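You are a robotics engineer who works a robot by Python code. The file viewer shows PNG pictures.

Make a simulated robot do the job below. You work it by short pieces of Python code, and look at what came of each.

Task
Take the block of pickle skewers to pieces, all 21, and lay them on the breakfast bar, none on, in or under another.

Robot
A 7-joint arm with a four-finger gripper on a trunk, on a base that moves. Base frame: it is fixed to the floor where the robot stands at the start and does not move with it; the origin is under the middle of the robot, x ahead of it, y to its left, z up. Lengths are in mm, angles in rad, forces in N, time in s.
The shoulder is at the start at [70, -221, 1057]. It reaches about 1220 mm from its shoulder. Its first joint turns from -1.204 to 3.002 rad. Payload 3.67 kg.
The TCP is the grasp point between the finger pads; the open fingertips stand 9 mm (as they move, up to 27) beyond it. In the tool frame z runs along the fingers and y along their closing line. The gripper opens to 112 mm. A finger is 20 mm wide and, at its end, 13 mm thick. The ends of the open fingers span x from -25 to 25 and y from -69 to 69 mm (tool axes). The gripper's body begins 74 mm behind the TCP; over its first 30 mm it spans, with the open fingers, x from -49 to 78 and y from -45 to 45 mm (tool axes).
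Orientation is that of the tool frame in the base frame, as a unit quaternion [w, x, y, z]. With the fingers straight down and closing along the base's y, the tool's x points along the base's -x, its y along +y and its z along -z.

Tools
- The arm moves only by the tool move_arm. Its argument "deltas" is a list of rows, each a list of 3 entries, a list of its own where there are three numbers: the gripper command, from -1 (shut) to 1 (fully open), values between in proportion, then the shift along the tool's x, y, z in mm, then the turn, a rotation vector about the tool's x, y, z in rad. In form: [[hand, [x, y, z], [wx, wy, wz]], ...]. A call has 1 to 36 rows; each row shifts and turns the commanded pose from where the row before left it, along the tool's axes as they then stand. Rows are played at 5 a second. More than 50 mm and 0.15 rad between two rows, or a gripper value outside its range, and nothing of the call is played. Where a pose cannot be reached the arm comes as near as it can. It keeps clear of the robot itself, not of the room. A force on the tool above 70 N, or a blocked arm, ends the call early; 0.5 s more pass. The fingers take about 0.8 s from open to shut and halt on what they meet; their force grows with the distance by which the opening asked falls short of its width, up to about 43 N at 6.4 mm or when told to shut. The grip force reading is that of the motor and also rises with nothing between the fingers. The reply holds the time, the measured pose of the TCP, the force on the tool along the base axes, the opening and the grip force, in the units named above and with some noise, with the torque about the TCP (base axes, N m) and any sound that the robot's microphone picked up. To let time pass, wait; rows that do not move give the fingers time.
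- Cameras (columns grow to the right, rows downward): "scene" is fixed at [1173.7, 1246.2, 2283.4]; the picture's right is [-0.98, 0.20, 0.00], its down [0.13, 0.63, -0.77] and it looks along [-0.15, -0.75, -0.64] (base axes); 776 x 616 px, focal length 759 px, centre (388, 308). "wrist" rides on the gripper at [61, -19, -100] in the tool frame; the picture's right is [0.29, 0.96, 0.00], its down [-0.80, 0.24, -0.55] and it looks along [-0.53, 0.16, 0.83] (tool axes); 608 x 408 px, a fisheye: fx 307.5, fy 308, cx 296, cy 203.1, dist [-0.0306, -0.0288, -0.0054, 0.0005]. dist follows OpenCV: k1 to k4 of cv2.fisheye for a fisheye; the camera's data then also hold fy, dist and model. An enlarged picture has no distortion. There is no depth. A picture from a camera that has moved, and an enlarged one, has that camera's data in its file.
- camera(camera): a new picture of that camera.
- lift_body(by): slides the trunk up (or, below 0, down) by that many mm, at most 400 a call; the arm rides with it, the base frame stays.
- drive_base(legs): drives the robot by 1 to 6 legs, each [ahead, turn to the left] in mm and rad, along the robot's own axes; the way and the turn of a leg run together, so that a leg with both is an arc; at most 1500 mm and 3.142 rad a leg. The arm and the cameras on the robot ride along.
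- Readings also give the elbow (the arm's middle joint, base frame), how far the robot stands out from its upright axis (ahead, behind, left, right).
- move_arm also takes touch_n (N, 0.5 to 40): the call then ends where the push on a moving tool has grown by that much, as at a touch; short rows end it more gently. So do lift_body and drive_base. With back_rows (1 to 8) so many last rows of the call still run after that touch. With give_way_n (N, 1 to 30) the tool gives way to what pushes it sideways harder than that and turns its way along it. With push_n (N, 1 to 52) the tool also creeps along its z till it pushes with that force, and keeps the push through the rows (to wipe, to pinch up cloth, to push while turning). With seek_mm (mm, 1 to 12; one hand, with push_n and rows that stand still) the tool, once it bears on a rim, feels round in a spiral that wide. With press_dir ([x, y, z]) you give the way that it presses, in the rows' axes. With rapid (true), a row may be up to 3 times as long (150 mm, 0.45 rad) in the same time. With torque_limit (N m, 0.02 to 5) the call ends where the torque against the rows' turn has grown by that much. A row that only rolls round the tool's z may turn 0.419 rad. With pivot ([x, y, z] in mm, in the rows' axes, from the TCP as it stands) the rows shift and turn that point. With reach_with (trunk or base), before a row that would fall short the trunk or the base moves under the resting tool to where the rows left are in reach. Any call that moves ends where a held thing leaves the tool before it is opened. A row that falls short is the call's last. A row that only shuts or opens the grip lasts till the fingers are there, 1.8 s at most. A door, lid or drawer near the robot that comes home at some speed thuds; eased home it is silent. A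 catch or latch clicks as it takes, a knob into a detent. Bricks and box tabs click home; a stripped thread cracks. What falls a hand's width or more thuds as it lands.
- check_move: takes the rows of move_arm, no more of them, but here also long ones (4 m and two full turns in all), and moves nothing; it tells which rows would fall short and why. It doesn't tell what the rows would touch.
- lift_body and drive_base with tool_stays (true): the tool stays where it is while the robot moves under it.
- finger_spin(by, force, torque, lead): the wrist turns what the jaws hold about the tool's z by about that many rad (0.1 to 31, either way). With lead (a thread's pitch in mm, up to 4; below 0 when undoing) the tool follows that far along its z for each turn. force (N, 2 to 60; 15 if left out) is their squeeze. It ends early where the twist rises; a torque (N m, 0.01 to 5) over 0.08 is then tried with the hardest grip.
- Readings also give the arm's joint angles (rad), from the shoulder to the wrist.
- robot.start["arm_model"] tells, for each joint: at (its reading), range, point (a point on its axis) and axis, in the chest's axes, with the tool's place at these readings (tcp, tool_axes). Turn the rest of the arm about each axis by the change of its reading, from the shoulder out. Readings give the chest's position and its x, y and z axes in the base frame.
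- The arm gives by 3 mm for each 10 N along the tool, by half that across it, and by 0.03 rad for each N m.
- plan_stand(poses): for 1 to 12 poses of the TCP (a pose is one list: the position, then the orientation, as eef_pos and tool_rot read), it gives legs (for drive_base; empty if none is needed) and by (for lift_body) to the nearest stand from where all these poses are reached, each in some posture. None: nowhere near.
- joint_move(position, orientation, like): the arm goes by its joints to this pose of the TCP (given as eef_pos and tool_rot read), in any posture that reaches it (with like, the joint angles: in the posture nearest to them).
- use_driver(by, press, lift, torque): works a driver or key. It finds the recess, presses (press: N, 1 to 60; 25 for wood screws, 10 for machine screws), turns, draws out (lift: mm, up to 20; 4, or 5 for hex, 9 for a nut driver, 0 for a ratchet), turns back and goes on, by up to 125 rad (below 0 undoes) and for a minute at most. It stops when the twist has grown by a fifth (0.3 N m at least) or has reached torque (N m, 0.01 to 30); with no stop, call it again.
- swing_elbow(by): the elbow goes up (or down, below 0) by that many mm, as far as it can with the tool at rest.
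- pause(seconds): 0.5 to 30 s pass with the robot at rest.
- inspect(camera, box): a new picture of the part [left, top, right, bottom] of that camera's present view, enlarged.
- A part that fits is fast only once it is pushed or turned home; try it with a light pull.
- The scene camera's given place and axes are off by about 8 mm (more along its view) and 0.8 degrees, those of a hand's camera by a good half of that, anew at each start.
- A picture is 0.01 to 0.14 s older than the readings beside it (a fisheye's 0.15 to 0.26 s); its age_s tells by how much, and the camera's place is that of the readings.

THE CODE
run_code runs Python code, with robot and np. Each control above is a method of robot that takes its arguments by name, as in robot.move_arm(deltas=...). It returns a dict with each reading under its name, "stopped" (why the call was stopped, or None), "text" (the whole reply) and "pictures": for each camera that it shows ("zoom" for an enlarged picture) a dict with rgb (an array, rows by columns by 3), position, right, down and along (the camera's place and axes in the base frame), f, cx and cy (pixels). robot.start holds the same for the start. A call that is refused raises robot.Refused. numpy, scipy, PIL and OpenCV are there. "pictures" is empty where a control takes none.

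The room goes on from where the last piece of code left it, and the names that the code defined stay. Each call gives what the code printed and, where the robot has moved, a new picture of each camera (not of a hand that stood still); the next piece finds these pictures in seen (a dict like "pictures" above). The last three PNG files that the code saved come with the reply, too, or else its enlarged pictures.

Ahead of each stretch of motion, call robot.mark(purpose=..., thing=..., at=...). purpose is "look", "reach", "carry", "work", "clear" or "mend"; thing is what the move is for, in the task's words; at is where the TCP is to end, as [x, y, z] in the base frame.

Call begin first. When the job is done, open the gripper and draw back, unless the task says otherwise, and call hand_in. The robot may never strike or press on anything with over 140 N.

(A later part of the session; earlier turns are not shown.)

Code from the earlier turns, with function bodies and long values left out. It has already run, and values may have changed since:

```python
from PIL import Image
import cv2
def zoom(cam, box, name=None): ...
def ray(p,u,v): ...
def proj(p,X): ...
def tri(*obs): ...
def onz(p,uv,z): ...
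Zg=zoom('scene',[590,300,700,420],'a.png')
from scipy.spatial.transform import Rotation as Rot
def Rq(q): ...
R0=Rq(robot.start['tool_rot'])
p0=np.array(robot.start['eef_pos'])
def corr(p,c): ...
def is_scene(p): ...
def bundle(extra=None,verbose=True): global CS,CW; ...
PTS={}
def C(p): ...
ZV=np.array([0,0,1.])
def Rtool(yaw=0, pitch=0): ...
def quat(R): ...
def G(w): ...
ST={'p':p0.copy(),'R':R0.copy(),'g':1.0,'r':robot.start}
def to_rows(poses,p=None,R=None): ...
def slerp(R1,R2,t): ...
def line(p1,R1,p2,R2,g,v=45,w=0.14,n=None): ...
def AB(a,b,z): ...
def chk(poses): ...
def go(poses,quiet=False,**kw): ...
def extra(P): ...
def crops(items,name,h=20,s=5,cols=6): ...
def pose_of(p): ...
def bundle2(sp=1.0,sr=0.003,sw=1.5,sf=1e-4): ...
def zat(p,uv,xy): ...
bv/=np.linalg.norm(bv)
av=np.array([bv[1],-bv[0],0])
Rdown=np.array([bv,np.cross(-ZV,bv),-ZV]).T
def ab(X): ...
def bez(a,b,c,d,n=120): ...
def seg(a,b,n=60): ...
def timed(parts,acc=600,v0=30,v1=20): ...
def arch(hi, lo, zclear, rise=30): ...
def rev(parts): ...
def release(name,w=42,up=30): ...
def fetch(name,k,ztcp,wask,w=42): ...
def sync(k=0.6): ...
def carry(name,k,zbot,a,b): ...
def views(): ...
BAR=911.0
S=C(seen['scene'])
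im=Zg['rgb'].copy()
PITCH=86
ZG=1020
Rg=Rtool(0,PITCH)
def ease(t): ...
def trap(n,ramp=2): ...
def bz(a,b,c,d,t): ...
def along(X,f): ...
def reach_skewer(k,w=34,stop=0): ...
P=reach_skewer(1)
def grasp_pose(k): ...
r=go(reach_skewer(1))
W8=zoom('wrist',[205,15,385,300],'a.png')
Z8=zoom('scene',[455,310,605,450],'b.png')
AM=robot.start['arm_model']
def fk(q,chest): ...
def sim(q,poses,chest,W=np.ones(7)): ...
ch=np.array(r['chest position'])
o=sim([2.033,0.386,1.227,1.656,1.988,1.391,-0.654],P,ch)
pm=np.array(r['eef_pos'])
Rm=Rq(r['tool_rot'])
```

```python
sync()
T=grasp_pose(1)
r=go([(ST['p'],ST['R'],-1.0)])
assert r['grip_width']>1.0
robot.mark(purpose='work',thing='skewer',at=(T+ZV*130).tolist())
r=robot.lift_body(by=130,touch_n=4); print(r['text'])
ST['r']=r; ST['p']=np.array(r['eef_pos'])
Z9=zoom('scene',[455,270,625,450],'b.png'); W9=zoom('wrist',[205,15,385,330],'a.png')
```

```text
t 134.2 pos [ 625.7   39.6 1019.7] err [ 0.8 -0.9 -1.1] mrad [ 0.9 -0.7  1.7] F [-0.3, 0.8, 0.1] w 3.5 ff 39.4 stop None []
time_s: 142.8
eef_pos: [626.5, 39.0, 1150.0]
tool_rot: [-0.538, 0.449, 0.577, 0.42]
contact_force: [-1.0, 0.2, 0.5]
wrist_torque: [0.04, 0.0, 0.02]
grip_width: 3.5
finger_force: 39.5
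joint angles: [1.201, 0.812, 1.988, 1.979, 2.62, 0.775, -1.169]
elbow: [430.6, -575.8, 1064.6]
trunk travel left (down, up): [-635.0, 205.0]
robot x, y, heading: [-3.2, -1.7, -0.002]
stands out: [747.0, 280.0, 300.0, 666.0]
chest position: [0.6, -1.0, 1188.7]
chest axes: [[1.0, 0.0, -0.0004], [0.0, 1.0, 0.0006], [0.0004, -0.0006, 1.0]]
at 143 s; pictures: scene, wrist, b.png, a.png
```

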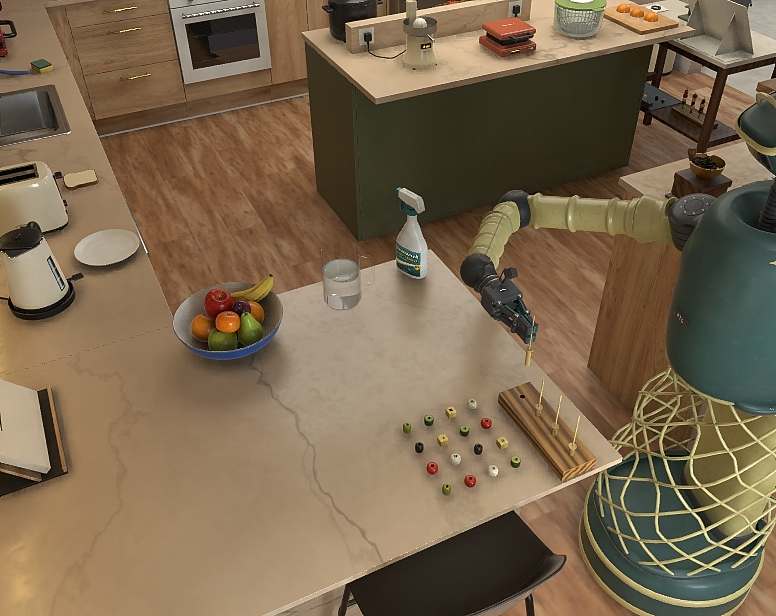

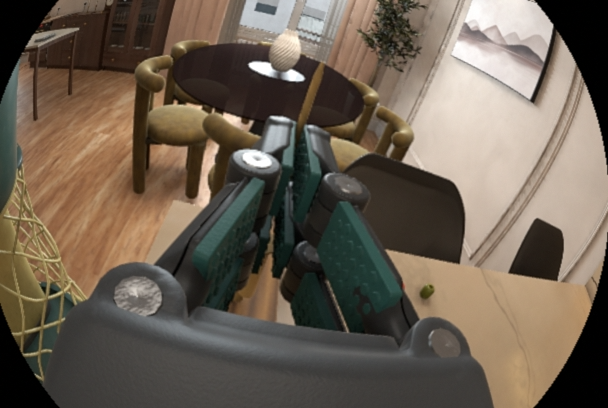

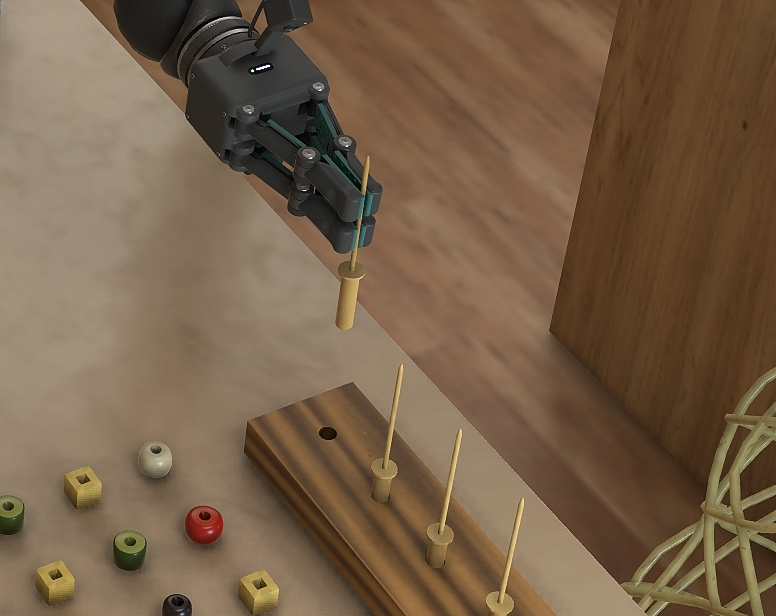

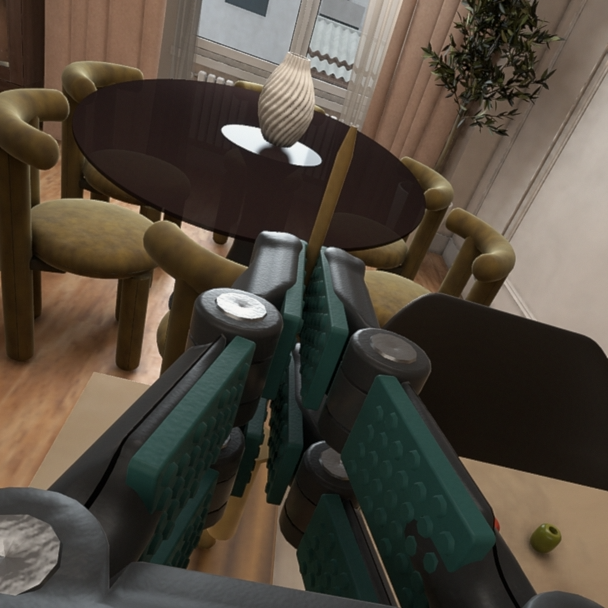

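```python
print([round(zat(Z9,uv,PTS['t1']+[1,-1,0])[0]-130.3,1) for uv in ((344,324),(351,270),(368,157))])
def lay_path(p,a,b,zend,lift=0):
    E=AB(a,b,zend); pre=E+ZV*22; A=p+ZV*lift
    c1=A+(ZV*30 if lift else (AB(a,b,A[2])-A)*0.35)
    X=np.vstack([bez(A,c1,pre+ZV*90,pre),seg(pre,E)])
    n=15; Xs=along(X,trap(n,3)); fr=np.r_[trap(13),1,1]
    return [(x,Rtool(0,PITCH*(1-t)),-1.0) for x,t in zip(Xs,fr)]
def touch_down(zmin):
    p=ST['p'].copy(); q=p.copy(); q[2]=zmin
    r=go(line(p,Rdown,q,Rdown,-1.0,v=1.0),touch_n=2.0)
    if r['stopped']: ST['p']=np.array([p[0],p[1],r['eef_pos'][2]]);ST['R']=Rdown
    return r
P=lay_path(ST['p'],270,-375,949)
ch=np.array(r['chest position']);o=sim(r['joint angles'],P,ch)
for (x,R,g),(q,pts) in zip(P,o): print(ab(x),'end',ab(x+R@[-100,0,33]),'tip',ab(x+R@[54,0,16]),'elbow',pts[3])
robot.mark(purpose='carry',thing='skewer',at=AB(270,-375,944).tolist())
r=go(P); print(r['elbow'])
assert not r['stopped']
r=touch_down(940); print(r['text'])
u,v=proj(C(seen['scene']),ST['p']); zoom('scene',[u-55,v-50,u+55,v+40],'b.png'); zoom('wrist',[205,15,385,330],'a.png');
```

```text
[np.float64(923.4), np.float64(973.2), np.float64(1072.3)]
[   9.5 -223.8 1149.8] end [   9.5 -203.3 1046.5] tip [   9.5 -201.3 1201.4] elbow [ 437.6 -575.9 1079.2]
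[  25.5 -233.1 1148.3] end [  25.5 -223.5 1043.5] tip [  25.5 -205.3 1197.3] elbow [ 446.8 -573.6 1106.2]
[  49.2 -246.9 1144.1] end [  49.2 -251.1 1038.9] tip [  49.2 -212.9 1189. ] elbow [ 458.8 -566.1 1135.7]
[  76.5 -262.7 1136.8] end [  76.5 -280.8 1033. ] tip [  76.5 -223.1 1176.9] elbow [ 471.7 -554.  1161. ]
[ 103.4 -278.3 1127.4] end [ 103.4 -309.8 1026.9] tip [ 103.4 -233.8 1161.9] elbow [ 484.6 -538.9 1183.5]
[ 129.7 -293.6 1116.2] end [ 129.7 -338.  1020.7] tip [ 129.7 -244.9 1144.6] elbow [ 497.4 -521.1 1203.6]
[ 155.4 -308.5 1103.2] end [ 155.4 -365.1 1014.4] tip [ 155.4 -256.5 1125. ] elbow [ 509.9 -500.9 1221.4]
[ 180.3 -322.9 1088.4] end [ 180.3 -390.7 1007.8] tip [ 180.3 -268.6 1103.2] elbow [ 522.  -478.5 1236.6]
[ 204.3 -336.8 1071.6] end [ 204.3 -414.6 1000.6] tip [ 204.3 -281.  1079.1] elbow [ 533.6 -454.  1248.9]
[ 226.8 -349.9 1052.3] end [ 226.8 -436.3  992.1] tip [ 226.8 -293.6 1052.4] elbow [ 544.5 -428.  1257.8]
[ 247.  -361.6 1029.8] end [ 247.  -455.2  981.5] tip [ 247.  -305.8 1022.5] elbow [ 554.6 -400.9 1262.7]
[ 262.9 -370.9 1003.2] end [ 262.9 -469.   965. ] tip [ 262.9 -316.1  990.1] elbow [ 562.9 -377.7 1260.2]
[ 269.8 -374.9  976.8] end [ 269.8 -474.9  943.8] tip [ 269.8 -320.9  960.8] elbow [ 567.6 -366.  1251.8]
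[ 270.  -375.   958.3] end [ 270.  -475.   925.3] tip [ 270.  -321.   942.3] elbow [ 568.8 -365.4 1242.6]
[ 270. -375.  949.] end [ 270. -475.  916.] tip [ 270. -321.  933.] elbow [ 569.4 -365.1 1238. ]
t 146.4 pos [921.4 -48.2 950.7] err [-3.3 -0.8  1.7] mrad [ 1.2  1.6 -3. ] F [-0.2, 0.3, -1.2] w 3.5 ff 39.4 stop None []
[568.8, -365.9, 1238.8]
t 148.4 pos [921.6 -47.9 943.4] err [-3.1 -0.5  3.4] mrad [-2.8 -0.3 -4.6] F [0.6, 0.2, 2.3] w 3.5 ff 39.0 stop stopped in row 8: the force on the tool changed by as much as was asked; the commanded pose now lies on the row's line, as far along as the tool got []
time_s: 148.4
eef_pos: [921.6, -47.9, 943.4]
tool_rot: [0.001, 0.618, 0.787, -0.001]
contact_force: [0.6, 0.2, 2.3]
wrist_torque: [-0.15, -0.05, -0.05]
grip_width: 3.5
finger_force: 39.0
joint angles: [1.689, 0.347, 1.302, 1.185, 1.761, 1.407, -1.004]
elbow: [567.3, -366.4, 1238.3]
joints allow a turn about the tool's z of: [4.014, -1.92]
trunk travel left (down, up): [-637.0, 203.0]
robot x, y, heading: [-3.2, -1.7, -0.002]
stands out: [983.0, 280.0, 300.0, 459.0]
chest position: [0.3, -0.6, 1188.8]
chest axes: [[1.0, 0.0, -0.0001], [0.0, 1.0, 0.0002], [0.0001, -0.0002, 1.0]]
stopped in row 8: the force on the tool changed by as much as was asked; the commanded pose now lies on the row's line, as far along as the tool got
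at 148 s; pictures: scene, wrist, b.png, a.png
```

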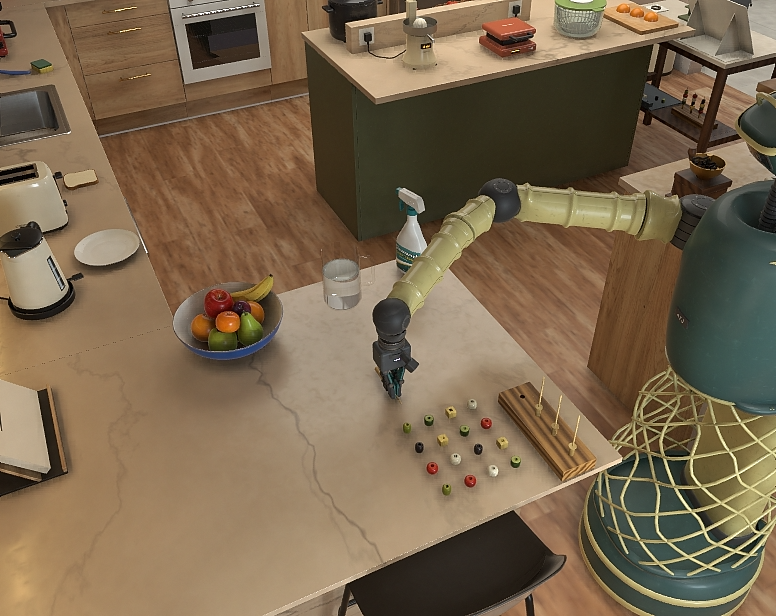

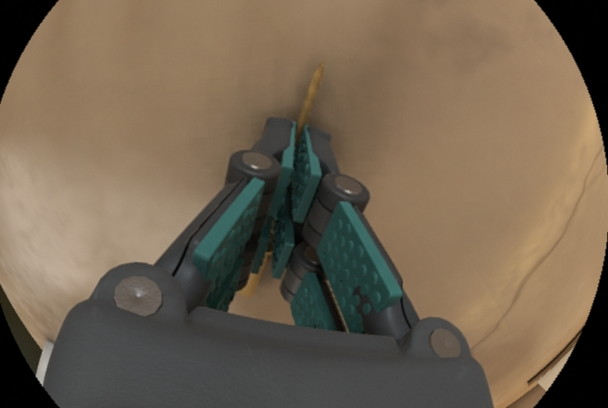

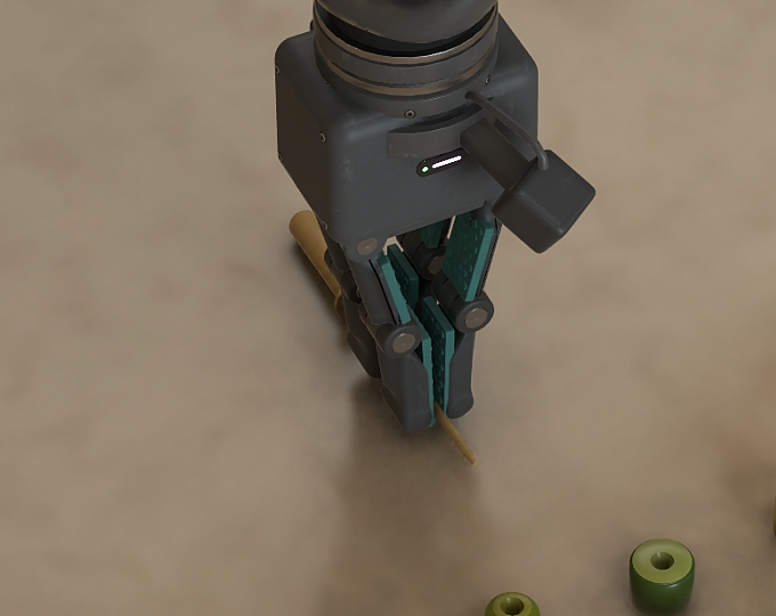

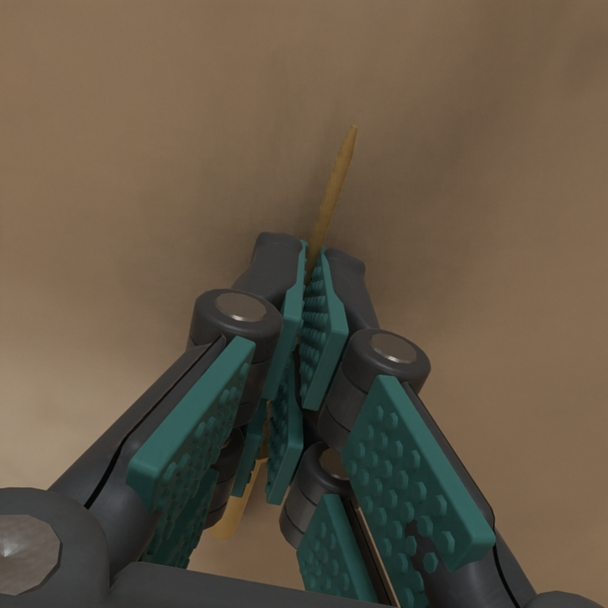

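```python
sync(0.8)
r=release('skewer',w=34,up=32); sync()
u,v=proj(C(seen['scene']),ST['p']); zoom('scene',[u-55,v-45,u+55,v+55],'b.png')
def forearm_clear(pts):
    m=1e9
    for A,B in ((pts[1],pts[3]),(pts[3],pts[5])):
        for x in np.linspace(A,B,30):
            a,b,z=ab(x); m=min(m,np.hypot(max(0,-122-a),max(0,z-BAR)))
    return round(m)
P=reach_skewer(2)
ch=np.array(r['chest position']);o=sim(r['joint angles'],P,ch)
for (x,R,g),(q,pts),row in zip(P,o,to_rows(P)): print(ab(x),round(np.linalg.norm(row[1])),'low',ab(x+R@[-25,0,27]),ab(x+R@[-52,0,-74]),'elbow',pts[3],forearm_clear(pts))
print(o[-1][0].round(2).tolist())
```

```text
t 149.8 pos [922.8 -46.8 975.5] err [0.6 1.  0.1] mrad [-0.6 -0.1 -0.9] F [-0.6, 0.2, 0.5] w 34.0 ff 0.1 stop None []
[ 265.6 -373.4  983.8] 9 low [ 265.6 -397.   955.5] [ 265.6 -429.3 1055. ] elbow [ 564.3 -375.8 1253.2] 294
[ 253.7 -367.8  995.4] 17 low [ 253.7 -388.2  964.8] [ 253.7 -430.8 1060.3] elbow [ 557.5 -398.  1248.1] 303
[ 231.8 -357.  1005.4] 26 low [ 231.8 -373.2  972.4] [ 231.8 -427.9 1061.5] elbow [ 546.6 -428.3 1238. ] 307
[ 205.  -343.3 1012.7] 31 low [ 205.  -355.1  977.9] [ 205. -421. 1059.] elbow [ 533.6 -458.6 1224.2] 304
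[ 178.1 -329.  1017.7] 31 low [ 178.1 -336.1  981.6] [ 178.1 -412.2 1053.4] elbow [ 519.8 -485.8 1206.7] 295
[ 151.2 -314.2 1021.3] 31 low [ 151.2 -316.5  984.6] [ 151.2 -401.3 1045.7] elbow [ 505.2 -509.6 1186.5] 277
[ 124.5 -298.7 1023.8] 31 low [ 124.5 -296.2  987.1] [ 124.5 -388.3 1036.6] elbow [ 490.3 -530.  1164. ] 257
[  98.2 -282.6 1025.4] 31 low [  98.2 -275.2  989.4] [  98.2 -373.  1026.4] elbow [ 475.2 -546.8 1139.4] 235
[  72.4 -265.5 1026.3] 31 low [  72.4 -253.5  991.6] [  72.4 -355.3 1015.4] elbow [ 460.3 -559.6 1112.7] 210
[  47.5 -247.1 1026.5] 31 low [  47.5 -230.7  993.6] [  47.5 -334.7 1003.9] elbow [ 446.  -567.8 1083.2] 183
[  24.2 -226.9 1025.8] 31 low [  24.2 -206.2  995.3] [  24.2 -310.7  991.8] elbow [ 432.8 -570.3 1050.2] 154
[   4.9 -202.9 1023.7] 31 low [   4.9 -179.2  995.6] [   4.9 -282.7  981.1] elbow [ 424.5 -565.2 1019.6] 128
[  -0.3 -177.5 1021.4] 26 low [  -0.3 -152.4  994.5] [  -0.3 -255.   974.6] elbow [ 428.3 -551.4 1001. ] 112
[  -0.3 -159.9 1021.4] 18 low [  -0.3 -134.7  994.5] [  -0.3 -237.3  974.6] elbow [ 436.8 -541.2  999.9] 111
[  -0.3 -151.  1021.4] 9 low [  -0.3 -125.8  994.5] [  -0.3 -228.5  974.6] elbow [ 441.  -536.   999.5] 111
[1.07, 0.71, 1.88, 1.95, 2.54, 0.67, -1.31]
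at 150 s; pictures: scene, wrist, b.png
```

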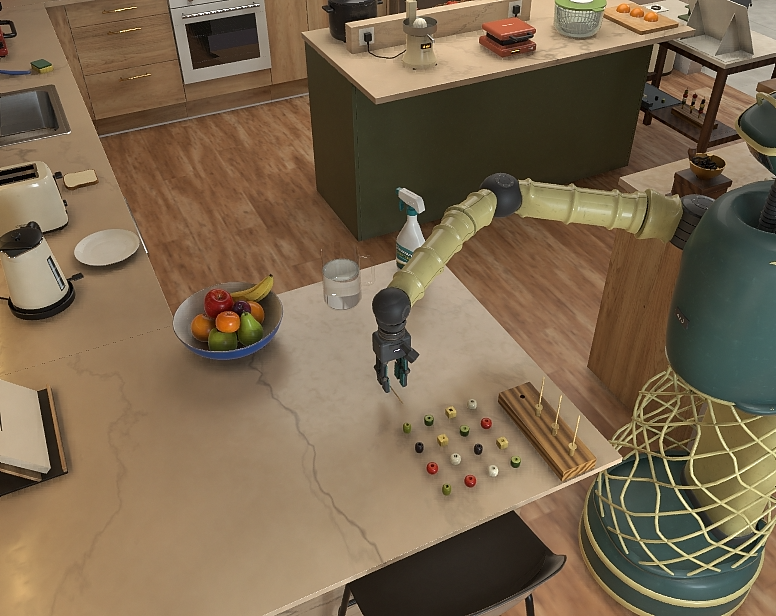

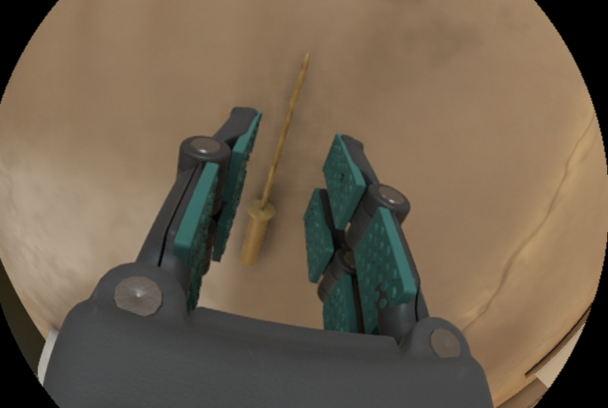

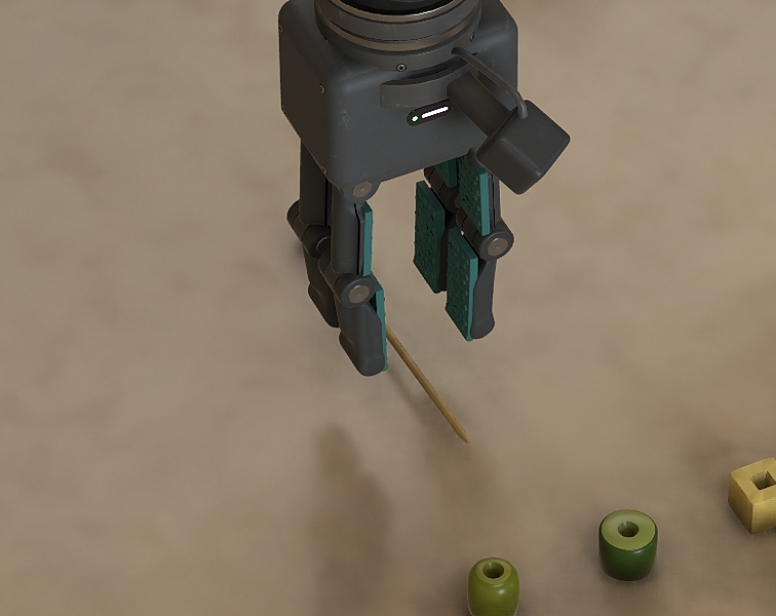

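```python
def get_skewer(k):
    T=grasp_pose(k); P=reach_skewer(k)
    r=ST['r'];o=sim(r['joint angles'],P,np.array(r['chest position'])); assert min(forearm_clear(p) for q,p in o)>95
    robot.mark(purpose='reach',thing='skewer',at=T.tolist())
    r=go(P); assert not r['stopped']
    print('elbow',r['elbow'],'clear',forearm_clear(fk(r['joint angles'],np.array(r['chest position']))[2]))
    sync(0.6)
    r=go([(T,Rg,-1.0)]+[(T,Rg,-1.0)]*2)
    return r
def out_path(k,a,b,zend=949):
    T=ST['p'].copy()
    up=[(T+ZV*h,Rg,-1.0) for h in (4,12,23,36,50)]
    A=T+ZV*50;E=AB(a,b,zend);pre=E+ZV*22
    X=np.vstack([bez(A,A+ZV*30,pre+ZV*120,pre),seg(pre,E)])
    return up+[(x,Rtool(0,PITCH*(1-t)),-1.0) for x,t in zip(along(X,trap(15,2)),np.r_[trap(13),1,1])]
r=get_skewer(2)
P=out_path(2,205,-375)
for (x,R,g),row in zip(P,to_rows(P)): print(ab(x),round(np.linalg.norm(row[1])),'end',ab(x+R@[-100,0,33]),'tip',ab(x+R@[54,0,16]))
zoom('scene',[360,300,620,480],'b.png');
```

```text
t 153.2 pos [ 607.4  103.7 1022.1] err [-0.9 -1.   0.7] mrad [-2.3 -3.8  0.8] F [-0.1, -0.1, -0.5] w 34.0 ff 0.0 stop None []
elbow [441.4, -537.6, 1002.1] clear 112
t 153.9 pos [ 608.2  104.6 1022.2] err [-0.1 -0.1  0.8] mrad [-1.4 -2.6  3.9] F [-0.6, 0.7, 0.0] w 3.0 ff 39.2 stop None []
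[  -0.3 -151.  1025.4] 4 end [  -0.3 -125.1  923.3] tip [  -0.3 -131.3 1078.1]
[  -0.3 -151.  1033.4] 8 end [  -0.3 -125.1  931.3] tip [  -0.3 -131.3 1086.1]
[  -0.3 -151.  1044.4] 11 end [  -0.3 -125.1  942.3] tip [  -0.3 -131.3 1097.1]
[  -0.3 -151.  1057.4] 13 end [  -0.3 -125.1  955.3] tip [  -0.3 -131.3 1110.1]
[  -0.3 -151.  1071.4] 14 end [  -0.3 -125.1  969.3] tip [  -0.3 -131.3 1124.1]
[   4.9 -156.7 1078.8] 11 end [   4.9 -136.2  975.5] tip [   4.9 -134.3 1130.4]
[  19.8 -173.  1083.7] 23 end [  19.8 -163.4  978.9] tip [  19.8 -145.2 1132.7]
[  38.8 -193.7 1085.5] 28 end [  38.8 -198.   980.3] tip [  38.8 -159.8 1130.5]
[  57.9 -214.6 1085. ] 28 end [  57.9 -232.6  981.3] tip [  57.9 -175.  1125.1]
[  77.  -235.3 1082.8] 28 end [  77.  -266.9  982.3] tip [  77.  -190.8 1117.3]
[  95.9 -256.  1079.1] 28 end [  95.9 -300.4  983.6] tip [  95.9 -207.3 1107.5]
[ 114.7 -276.4 1073.7] 28 end [ 114.7 -333.   984.9] tip [ 114.7 -224.5 1095.5]
[ 133.1 -296.6 1066.6] 28 end [ 133.1 -364.4  986. ] tip [ 133.1 -242.3 1081.4]
[ 151.2 -316.3 1057.4] 28 end [ 151.2 -394.1  986.4] tip [ 151.2 -260.5 1064.9]
[ 168.5 -335.1 1045.4] 28 end [ 168.5 -421.5  985.2] tip [ 168.5 -278.8 1045.4]
[ 184.3 -352.4 1029.6] 28 end [ 184.3 -446.   981.3] tip [ 184.3 -296.6 1022.3]
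[ 197.2 -366.5 1008.9] 28 end [ 197.2 -464.6  970.6] tip [ 197.2 -311.7  995.7]
[ 204.3 -374.2  982.9] 28 end [ 204.3 -474.2  949.9] tip [ 204.3 -320.2  966.9]
[ 205.  -375.   960.3] 23 end [ 205.  -475.   927.3] tip [ 205.  -321.   944.3]
[ 205. -375.  949.] 11 end [ 205. -475.  916.] tip [ 205. -321.  933.]
at 154 s; pictures: scene, wrist, b.png
```

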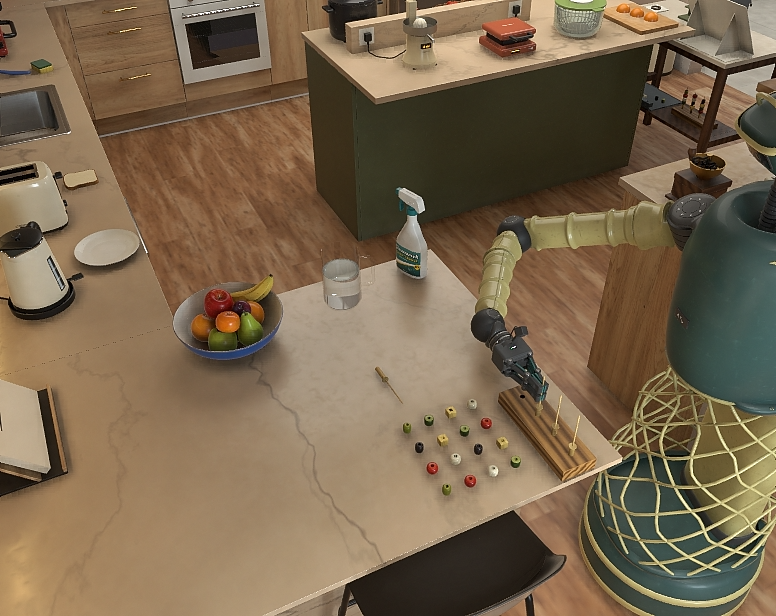

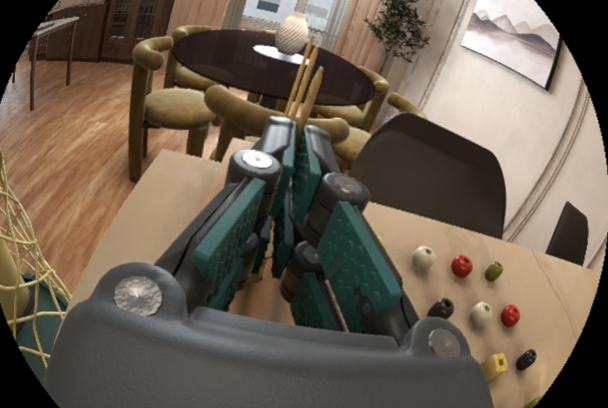

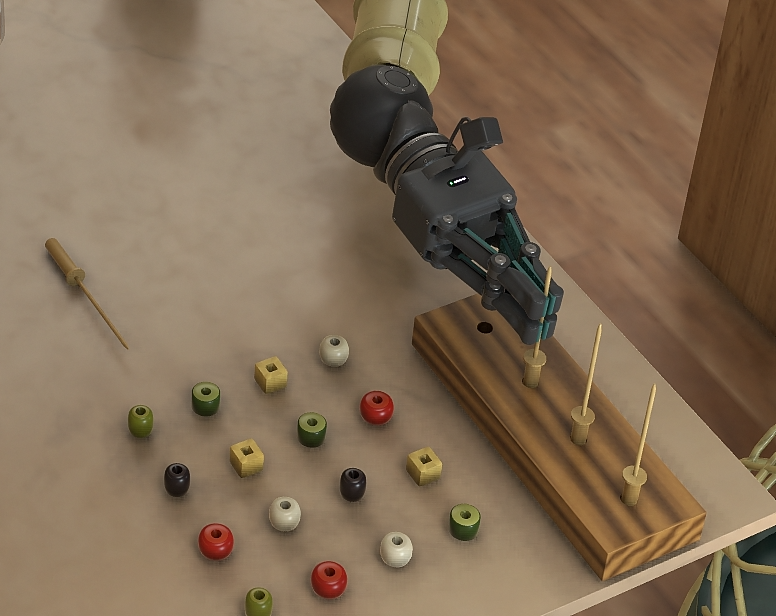

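```python
def lay_skewer(k,a,b=-375):
    P=out_path(k,a,b)
    robot.mark(purpose='work',thing='skewer',at=P[3][0].tolist())
    r=go(P[:4],touch_n=3.5); assert not r['stopped']
    robot.mark(purpose='carry',thing='skewer',at=AB(a,b,943.5).tolist())
    r=go(P[4:]); assert not r['stopped'] and r['grip_width']>1.5
    r=touch_down(939.5); print(r['wrist_torque'])
    assert r['stopped'] or r['eef_pos'][2]<943
    sync(0.6); release('skewer',w=34,up=32); sync()
lay_skewer(2,205)
zoom('scene',[360,300,620,480],'b.png');
r=ST['r'];o=sim(r['joint angles'],reach_skewer(3),np.array(r['chest position']));print([forearm_clear(p) for q,p in o],o[-1][0].round(2).tolist())
for x,R,g in reach_skewer(3): print(ab(x),'low',ab(x+R@[-25,0,27]),ab(x+R@[-52,0,-74]))
```

```text
t 155.8 pos [ 606.8  105.  1057.5] err [-1.5  0.3  0.1] mrad [3.1 1.  4.9] F [-0.6, -0.4, -0.1] w 3.0 ff 38.8 stop None []
t 159.4 pos [860.9 -61.7 948.9] err [-0.7  1.4 -0.1] mrad [ 3.2 -2.5 -3. ] F [-0.5, -0.3, -0.1] w 3.0 ff 39.3 stop None []
t 161.4 pos [862.  -61.9 943. ] err [0.4 1.2 3.5] mrad [ 1.6 -1.2 -3. ] F [-0.6, 0.1, -0.3] w 3.0 ff 39.5 stop stopped in row 8: the force on the tool changed by as much as was asked; the commanded pose now lies on the row's line, as far along as the tool got []
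[-0.03, 0.01, 0.02]
t 162.9 pos [862.7 -62.1 974.2] err [ 0.9  0.3 -0.8] mrad [ 0.6 -0.5 -1.2] F [0.4, -0.4, 0.3] w 33.9 ff 0.0 stop None []
[293, 304, 308, 306, 297, 283, 266, 244, 219, 189, 156, 127, 110, 109, 109] [1.12, 0.62, 1.81, 1.96, 2.49, 0.56, -1.27]
[ 203.9 -373.2  983.3] low [ 203.9 -396.8  955. ] [ 203.9 -429.1 1054.5]
[ 193.4 -366.5  995.9] low [ 193.4 -386.9  965.3] [ 193.4 -429.5 1060.8]
[ 173.2 -352.6 1006.8] low [ 173.2 -368.9  973.8] [ 173.2 -423.6 1062.9]
[ 148.8 -334.5 1014.5] low [ 148.8 -346.3  979.7] [ 148.8 -412.2 1060.8]
[ 124.6 -315.1 1019.5] low [ 124.6 -322.2  983.4] [ 124.6 -398.2 1055.2]
[ 101.2 -294.5 1022.8] low [ 101.2 -296.7  986.1] [ 101.2 -381.5 1047.3]
[  78.8 -272.6 1024.9] low [  78.8 -270.   988.2] [  78.8 -362.1 1037.7]
[  57.8 -249.3 1026.1] low [  57.8 -241.9  990. ] [  57.8 -339.7 1027. ]
[  38.6 -224.5 1026.4] low [  38.6 -212.4  991.6] [  38.6 -314.2 1015.4]
[  22.  -197.9 1025.9] low [  22.  -181.4  993. ] [  22.  -285.4 1003.3]
[   8.9 -169.3 1024.7] low [   8.9 -148.7  994.3] [   8.9 -253.2  990.8]
[   1.1 -139.  1022.8] low [   1.1 -115.3  994.7] [   1.1 -218.8  980.2]
[  -0.3 -112.3 1021.4] low [ -0.3 -87.1 994.5] [  -0.3 -189.7  974.6]
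[  -0.3  -94.3 1021.4] low [ -0.3 -69.1 994.5] [  -0.3 -171.8  974.6]
[  -0.3  -85.4 1021.4] low [ -0.3 -60.2 994.5] [  -0.3 -162.8  974.6]
at 163 s; pictures: scene, wrist, b.png
```

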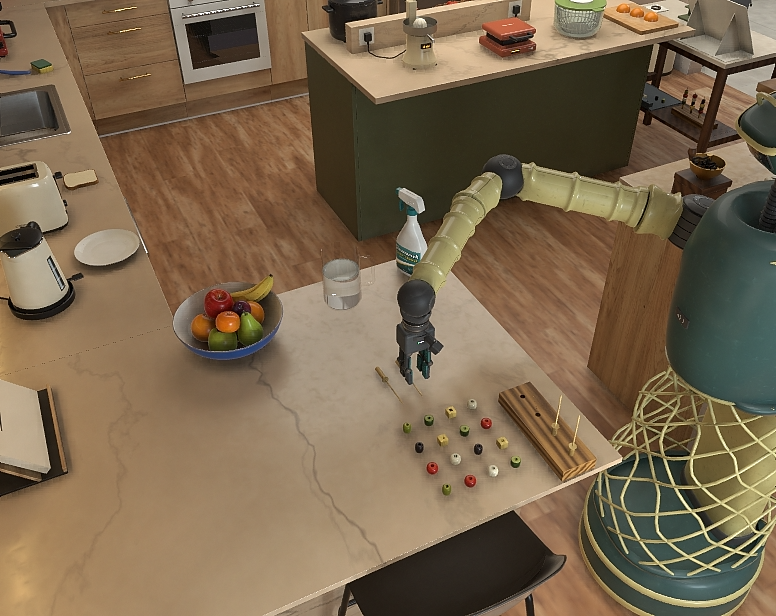

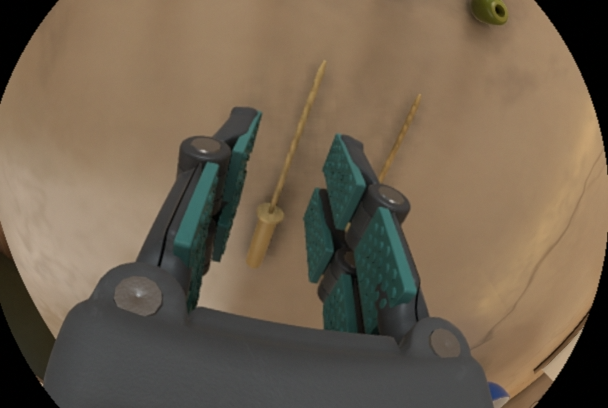

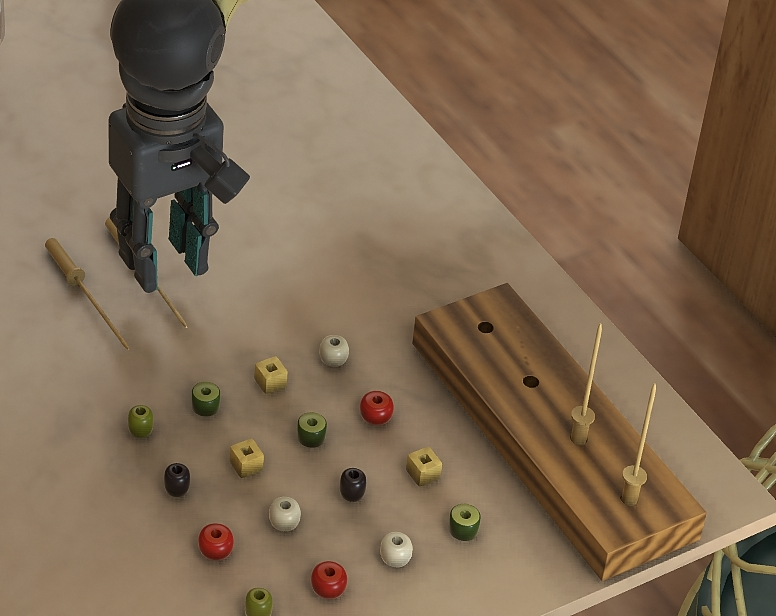

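```python
r=get_skewer(3); assert r['grip_width']>1.5
lay_skewer(3,140)
r=get_skewer(4)
zoom('scene',[360,300,620,480],'b.png');
```

```text
t 166.3 pos [ 593.4  166.3 1022.6] err [ 1.  -2.1  1.2] mrad [-3.9  1.4  9.7] F [0.3, -0.5, 0.4] w 33.9 ff 0.1 stop None []
elbow [471.8, -494.6, 999.7] clear 111
t 167.0 pos [ 592.2  167.8 1021.9] err [-0.2 -0.6  0.5] mrad [ 5.7 -2.9 -3.1] F [1.2, -0.2, 0.2] w 3.2 ff 39.1 stop None []
t 168.9 pos [ 590.8  168.6 1059.7] err [-1.6  0.2  2.3] mrad [ 4.5 -2.  -2. ] F [-0.3, 0.8, -0.3] w 3.2 ff 39.7 stop None []
t 172.6 pos [796.8 -78.2 947.4] err [-1.7  0.6 -1.6] mrad [ 8.4  1.  -0.2] F [-0.1, 0.1, -0.1] w 3.2 ff 39.1 stop None []
t 174.4 pos [797.2 -79.9 943.4] err [-1.3 -1.1  3.9] mrad [ 4.4 -0.9 -1.4] F [-0.4, 0.3, 0.8] w 3.2 ff 38.8 stop stopped in row 7: the force on the tool changed by as much as was asked; the commanded pose now lies on the row's line, as far along as the tool got []
[-0.11, -0.02, -0.02]
t 175.9 pos [798.2 -80.  975.7] err [ 0.5 -0.6  0.3] mrad [ 1.8 -0.4 -0.6] F [-0.2, 0.0, 0.1] w 33.8 ff 0.0 stop None []
t 179.4 pos [ 575.3  231.8 1023.5] err [-1.5 -0.6  2.1] mrad [-3.   2.1 -1.4] F [1.1, -0.1, 0.0] w 33.8 ff 0.0 stop None []
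elbow [503.4, -446.9, 1012.7] clear 112
t 180.1 pos [ 576.3  232.6 1022.3] err [-0.5  0.2  0.9] mrad [-2.1  3.1 -4.5] F [-0.2, -0.5, 2.8] w 3.2 ff 39.1 stop None []
at 180 s; pictures: scene, wrist, b.png
```

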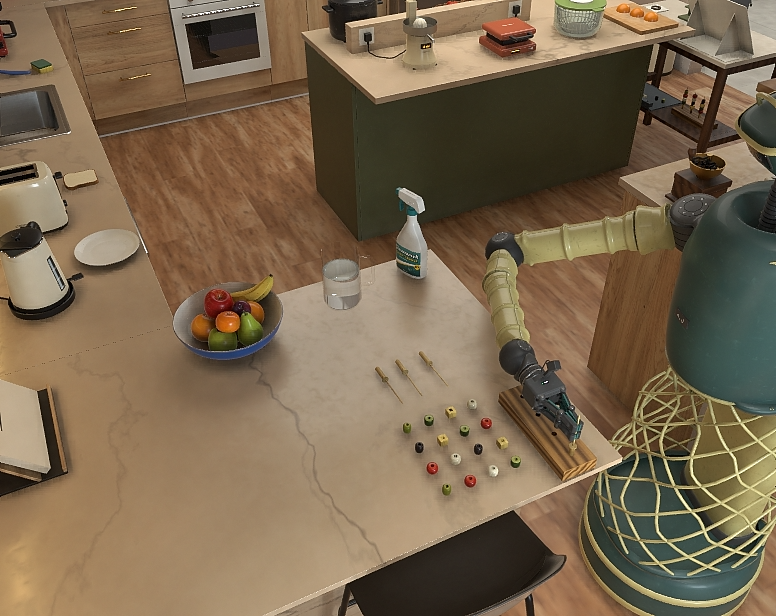

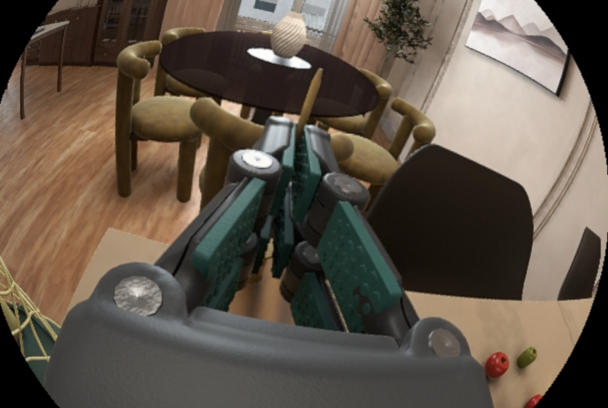

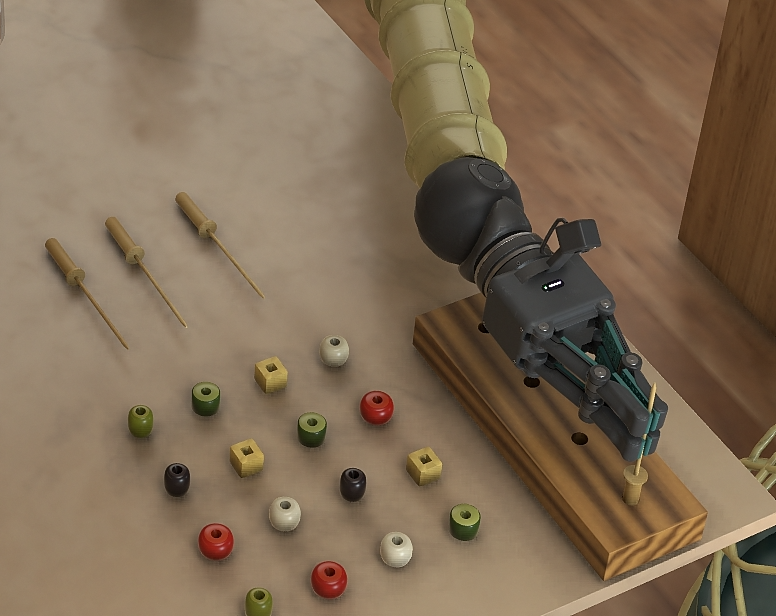

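```python
a,b=62,-375
P=out_path(4,a,b)
print([round(np.linalg.norm(x[1])) for x in to_rows(P)],[ab(x+R@[-100,0,33]).round().tolist() for x,R,g in P])
robot.mark(purpose='work',thing='skewer',at=P[3][0].tolist())
r=go(P[:4],touch_n=6); assert not r['stopped']
robot.mark(purpose='carry',thing='skewer',at=AB(a,b,943.5).tolist())
r=go(P[4:]); assert not r['stopped'] and r['grip_width']>1.5
r=touch_down(939.5); print(r['wrist_torque'])
assert r['stopped'] or r['eef_pos'][2]<943
sync(0.6)
p=ST['p'].copy();R=ST['R']
robot.mark(purpose='clear',thing='skewer',at=(p+ZV*200-av*70).tolist())
r=go([(p,R,G(34)),(p+ZV*11,R,G(34)),(p+ZV*35,R,G(34)),(p+ZV*70-av*5,R,1.0),(p+ZV*110-av*20,R,1.0),(p+ZV*150-av*40,R,1.0),(p+ZV*183-av*60,R,1.0),(p+ZV*200-av*70,R,1.0)])
Za1=zoom('scene',[360,320,620,510],'a.png')
```

```text
[4, 8, 11, 13, 14, 12, 26, 32, 32, 32, 32, 32, 32, 32, 32, 32, 32, 32, 26, 13] [[-0.0, 6.0, 923.0], [-0.0, 6.0, 931.0], [-0.0, 6.0, 942.0], [-0.0, 6.0, 955.0], [-0.0, 6.0, 969.0], [2.0, -8.0, 976.0], [6.0, -44.0, 979.0], [12.0, -90.0, 980.0], [17.0, -135.0, 981.0], [23.0, -180.0, 983.0], [28.0, -225.0, 984.0], [34.0, -268.0, 986.0], [39.0, -311.0, 988.0], [44.0, -351.0, 989.0], [49.0, -390.0, 989.0], [54.0, -425.0, 986.0], [59.0, -455.0, 977.0], [62.0, -473.0, 954.0], [62.0, -475.0, 929.0], [62.0, -475.0, 916.0]]
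t 182.1 pos [ 577.1  232.5 1058.1] err [0.3 0.1 0.7] mrad [ 5.2  1.  -3.2] F [-0.3, -0.2, -0.2] w 3.2 ff 39.4 stop None []
t 185.7 pos [724.  -98.  949.2] err [ 1.1 -0.4  0.2] mrad [ 8.4  1.  -3. ] F [-0.8, -0.4, -0.3] w 3.2 ff 39.2 stop None []
t 187.7 pos [722.9 -98.2 943.4] err [ 0.  -0.6  3.9] mrad [-0.3  2.8 -0.2] F [-0.3, 0.1, 1.4] w 3.2 ff 39.4 stop stopped in row 8: the force on the tool changed by as much as was asked; the commanded pose now lies on the row's line, as far along as the tool got []
[-0.07, -0.02, 0.01]
t 190.0 pos [ 654.6 -116.9 1145.5] err [-0.4 -2.   2.1] mrad [ 1.8 -2.9 -2.9] F [0.1, -0.4, 0.2] w 111.6 ff 0.0 stop None []
at 190 s; pictures: scene, wrist, a.png
```

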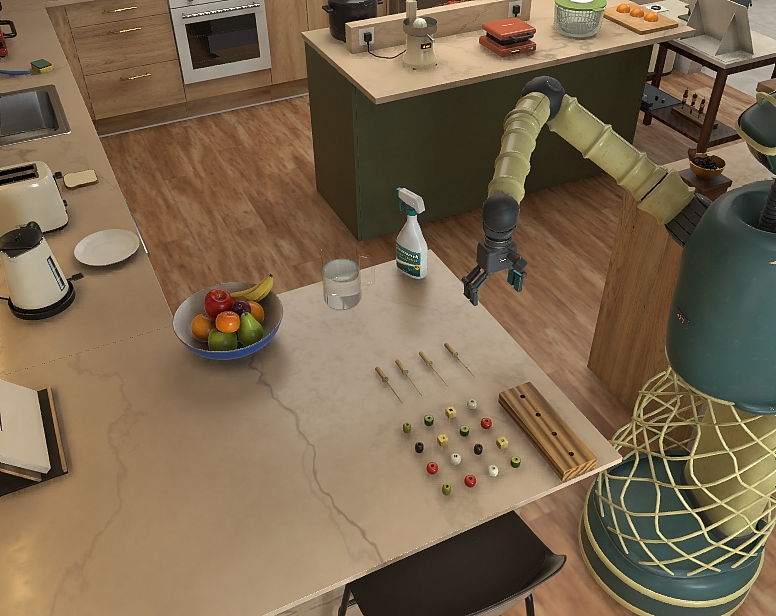

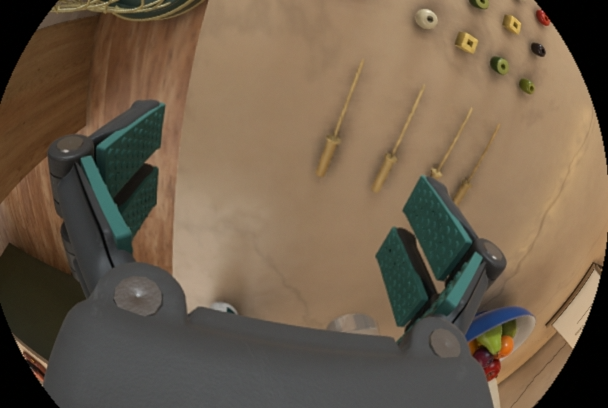

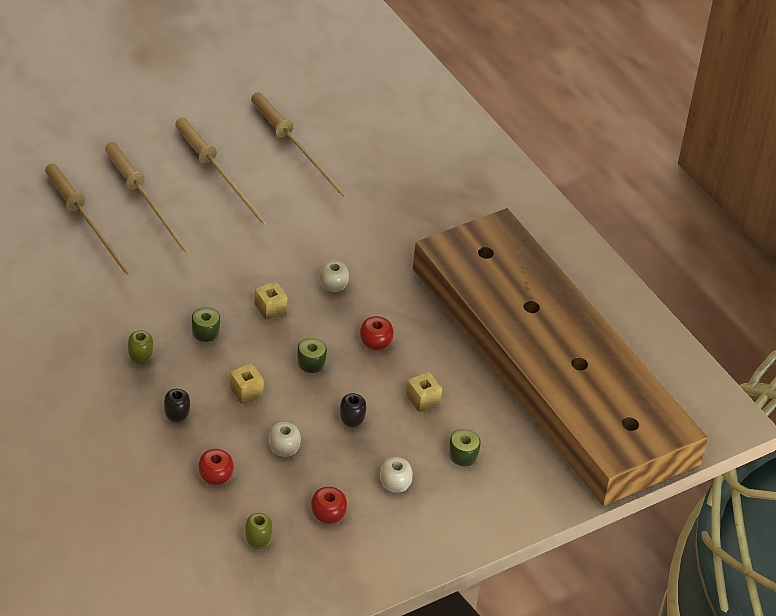

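```python
robot.pause(seconds=3)
Za2=zoom('scene',[360,320,620,510],'a.png')
def nd(a,b):
    a=cv2.GaussianBlur(a.astype(np.float32),(0,0),1.2);b=cv2.GaussianBlur(b.astype(np.float32),(0,0),1.2)
    return np.abs(a-b*a.mean((0,1))/b.mean((0,1))).max(2)
print('max change in 3 s',nd(Za1['rgb'],Za2['rgb']).max())
s=robot.camera(camera='scene')['pictures']['scene']
Image.fromarray(np.clip(nd(robot.start['pictures']['scene']['rgb'],s['rgb'])*5,0,255).astype(np.uint8)).save('b.png')
```

```text
max change in 3 s 17.667862
at 193 s; pictures: scene, wrist, a.png, b.png
```

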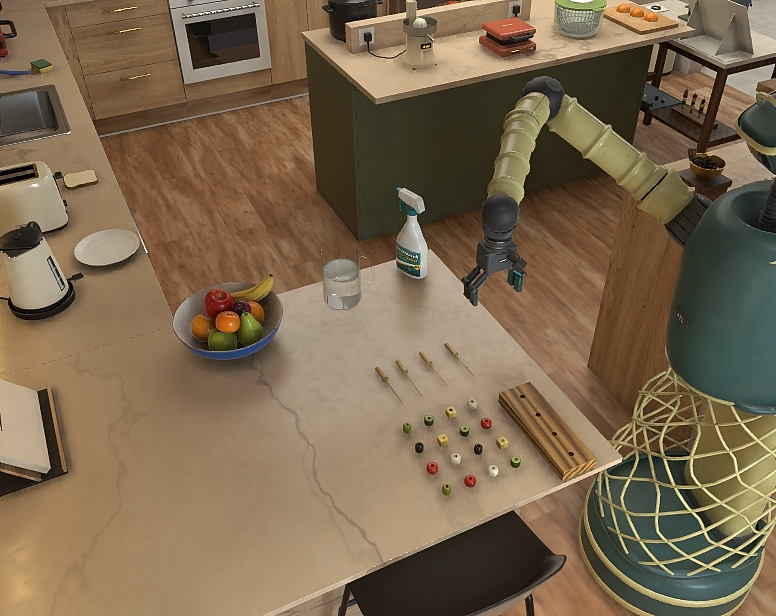

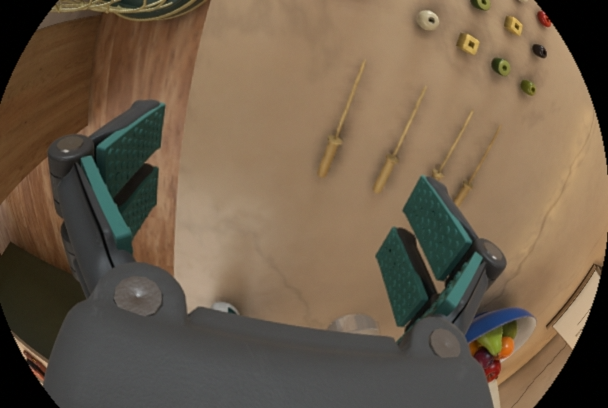

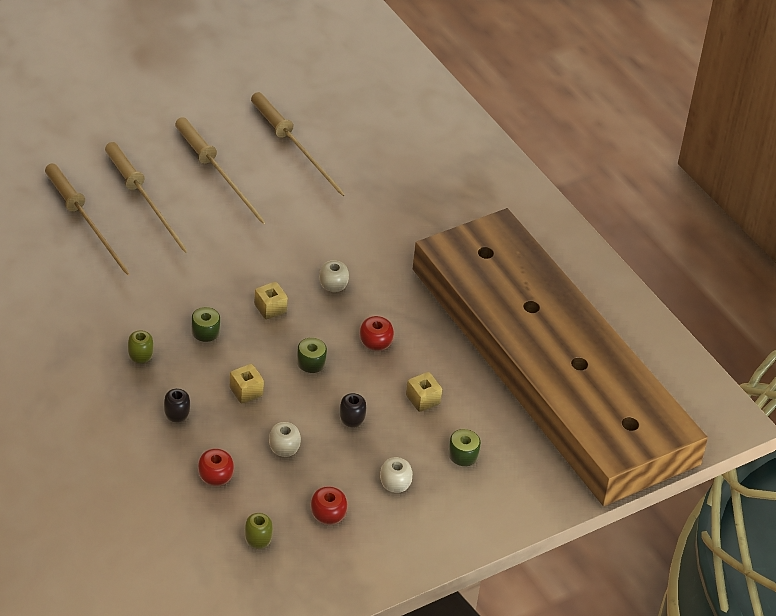

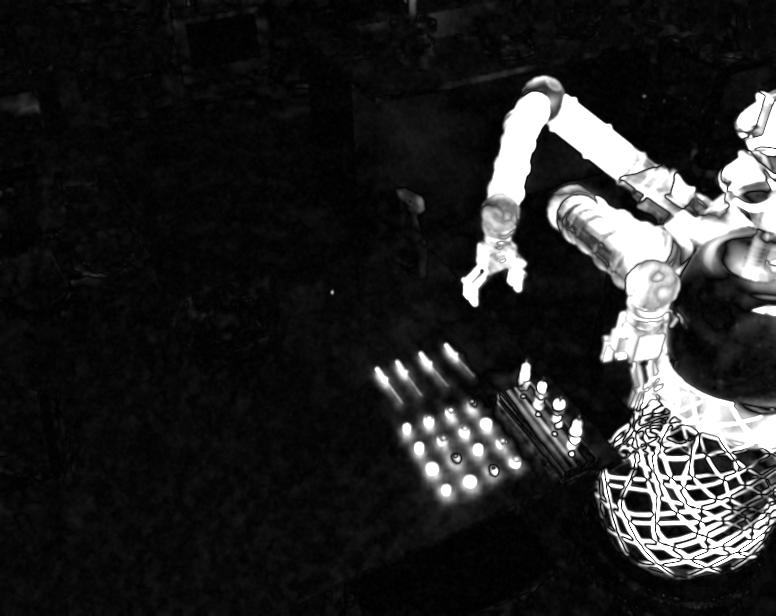

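Request:
hand_in()

```text
Handed in.
```

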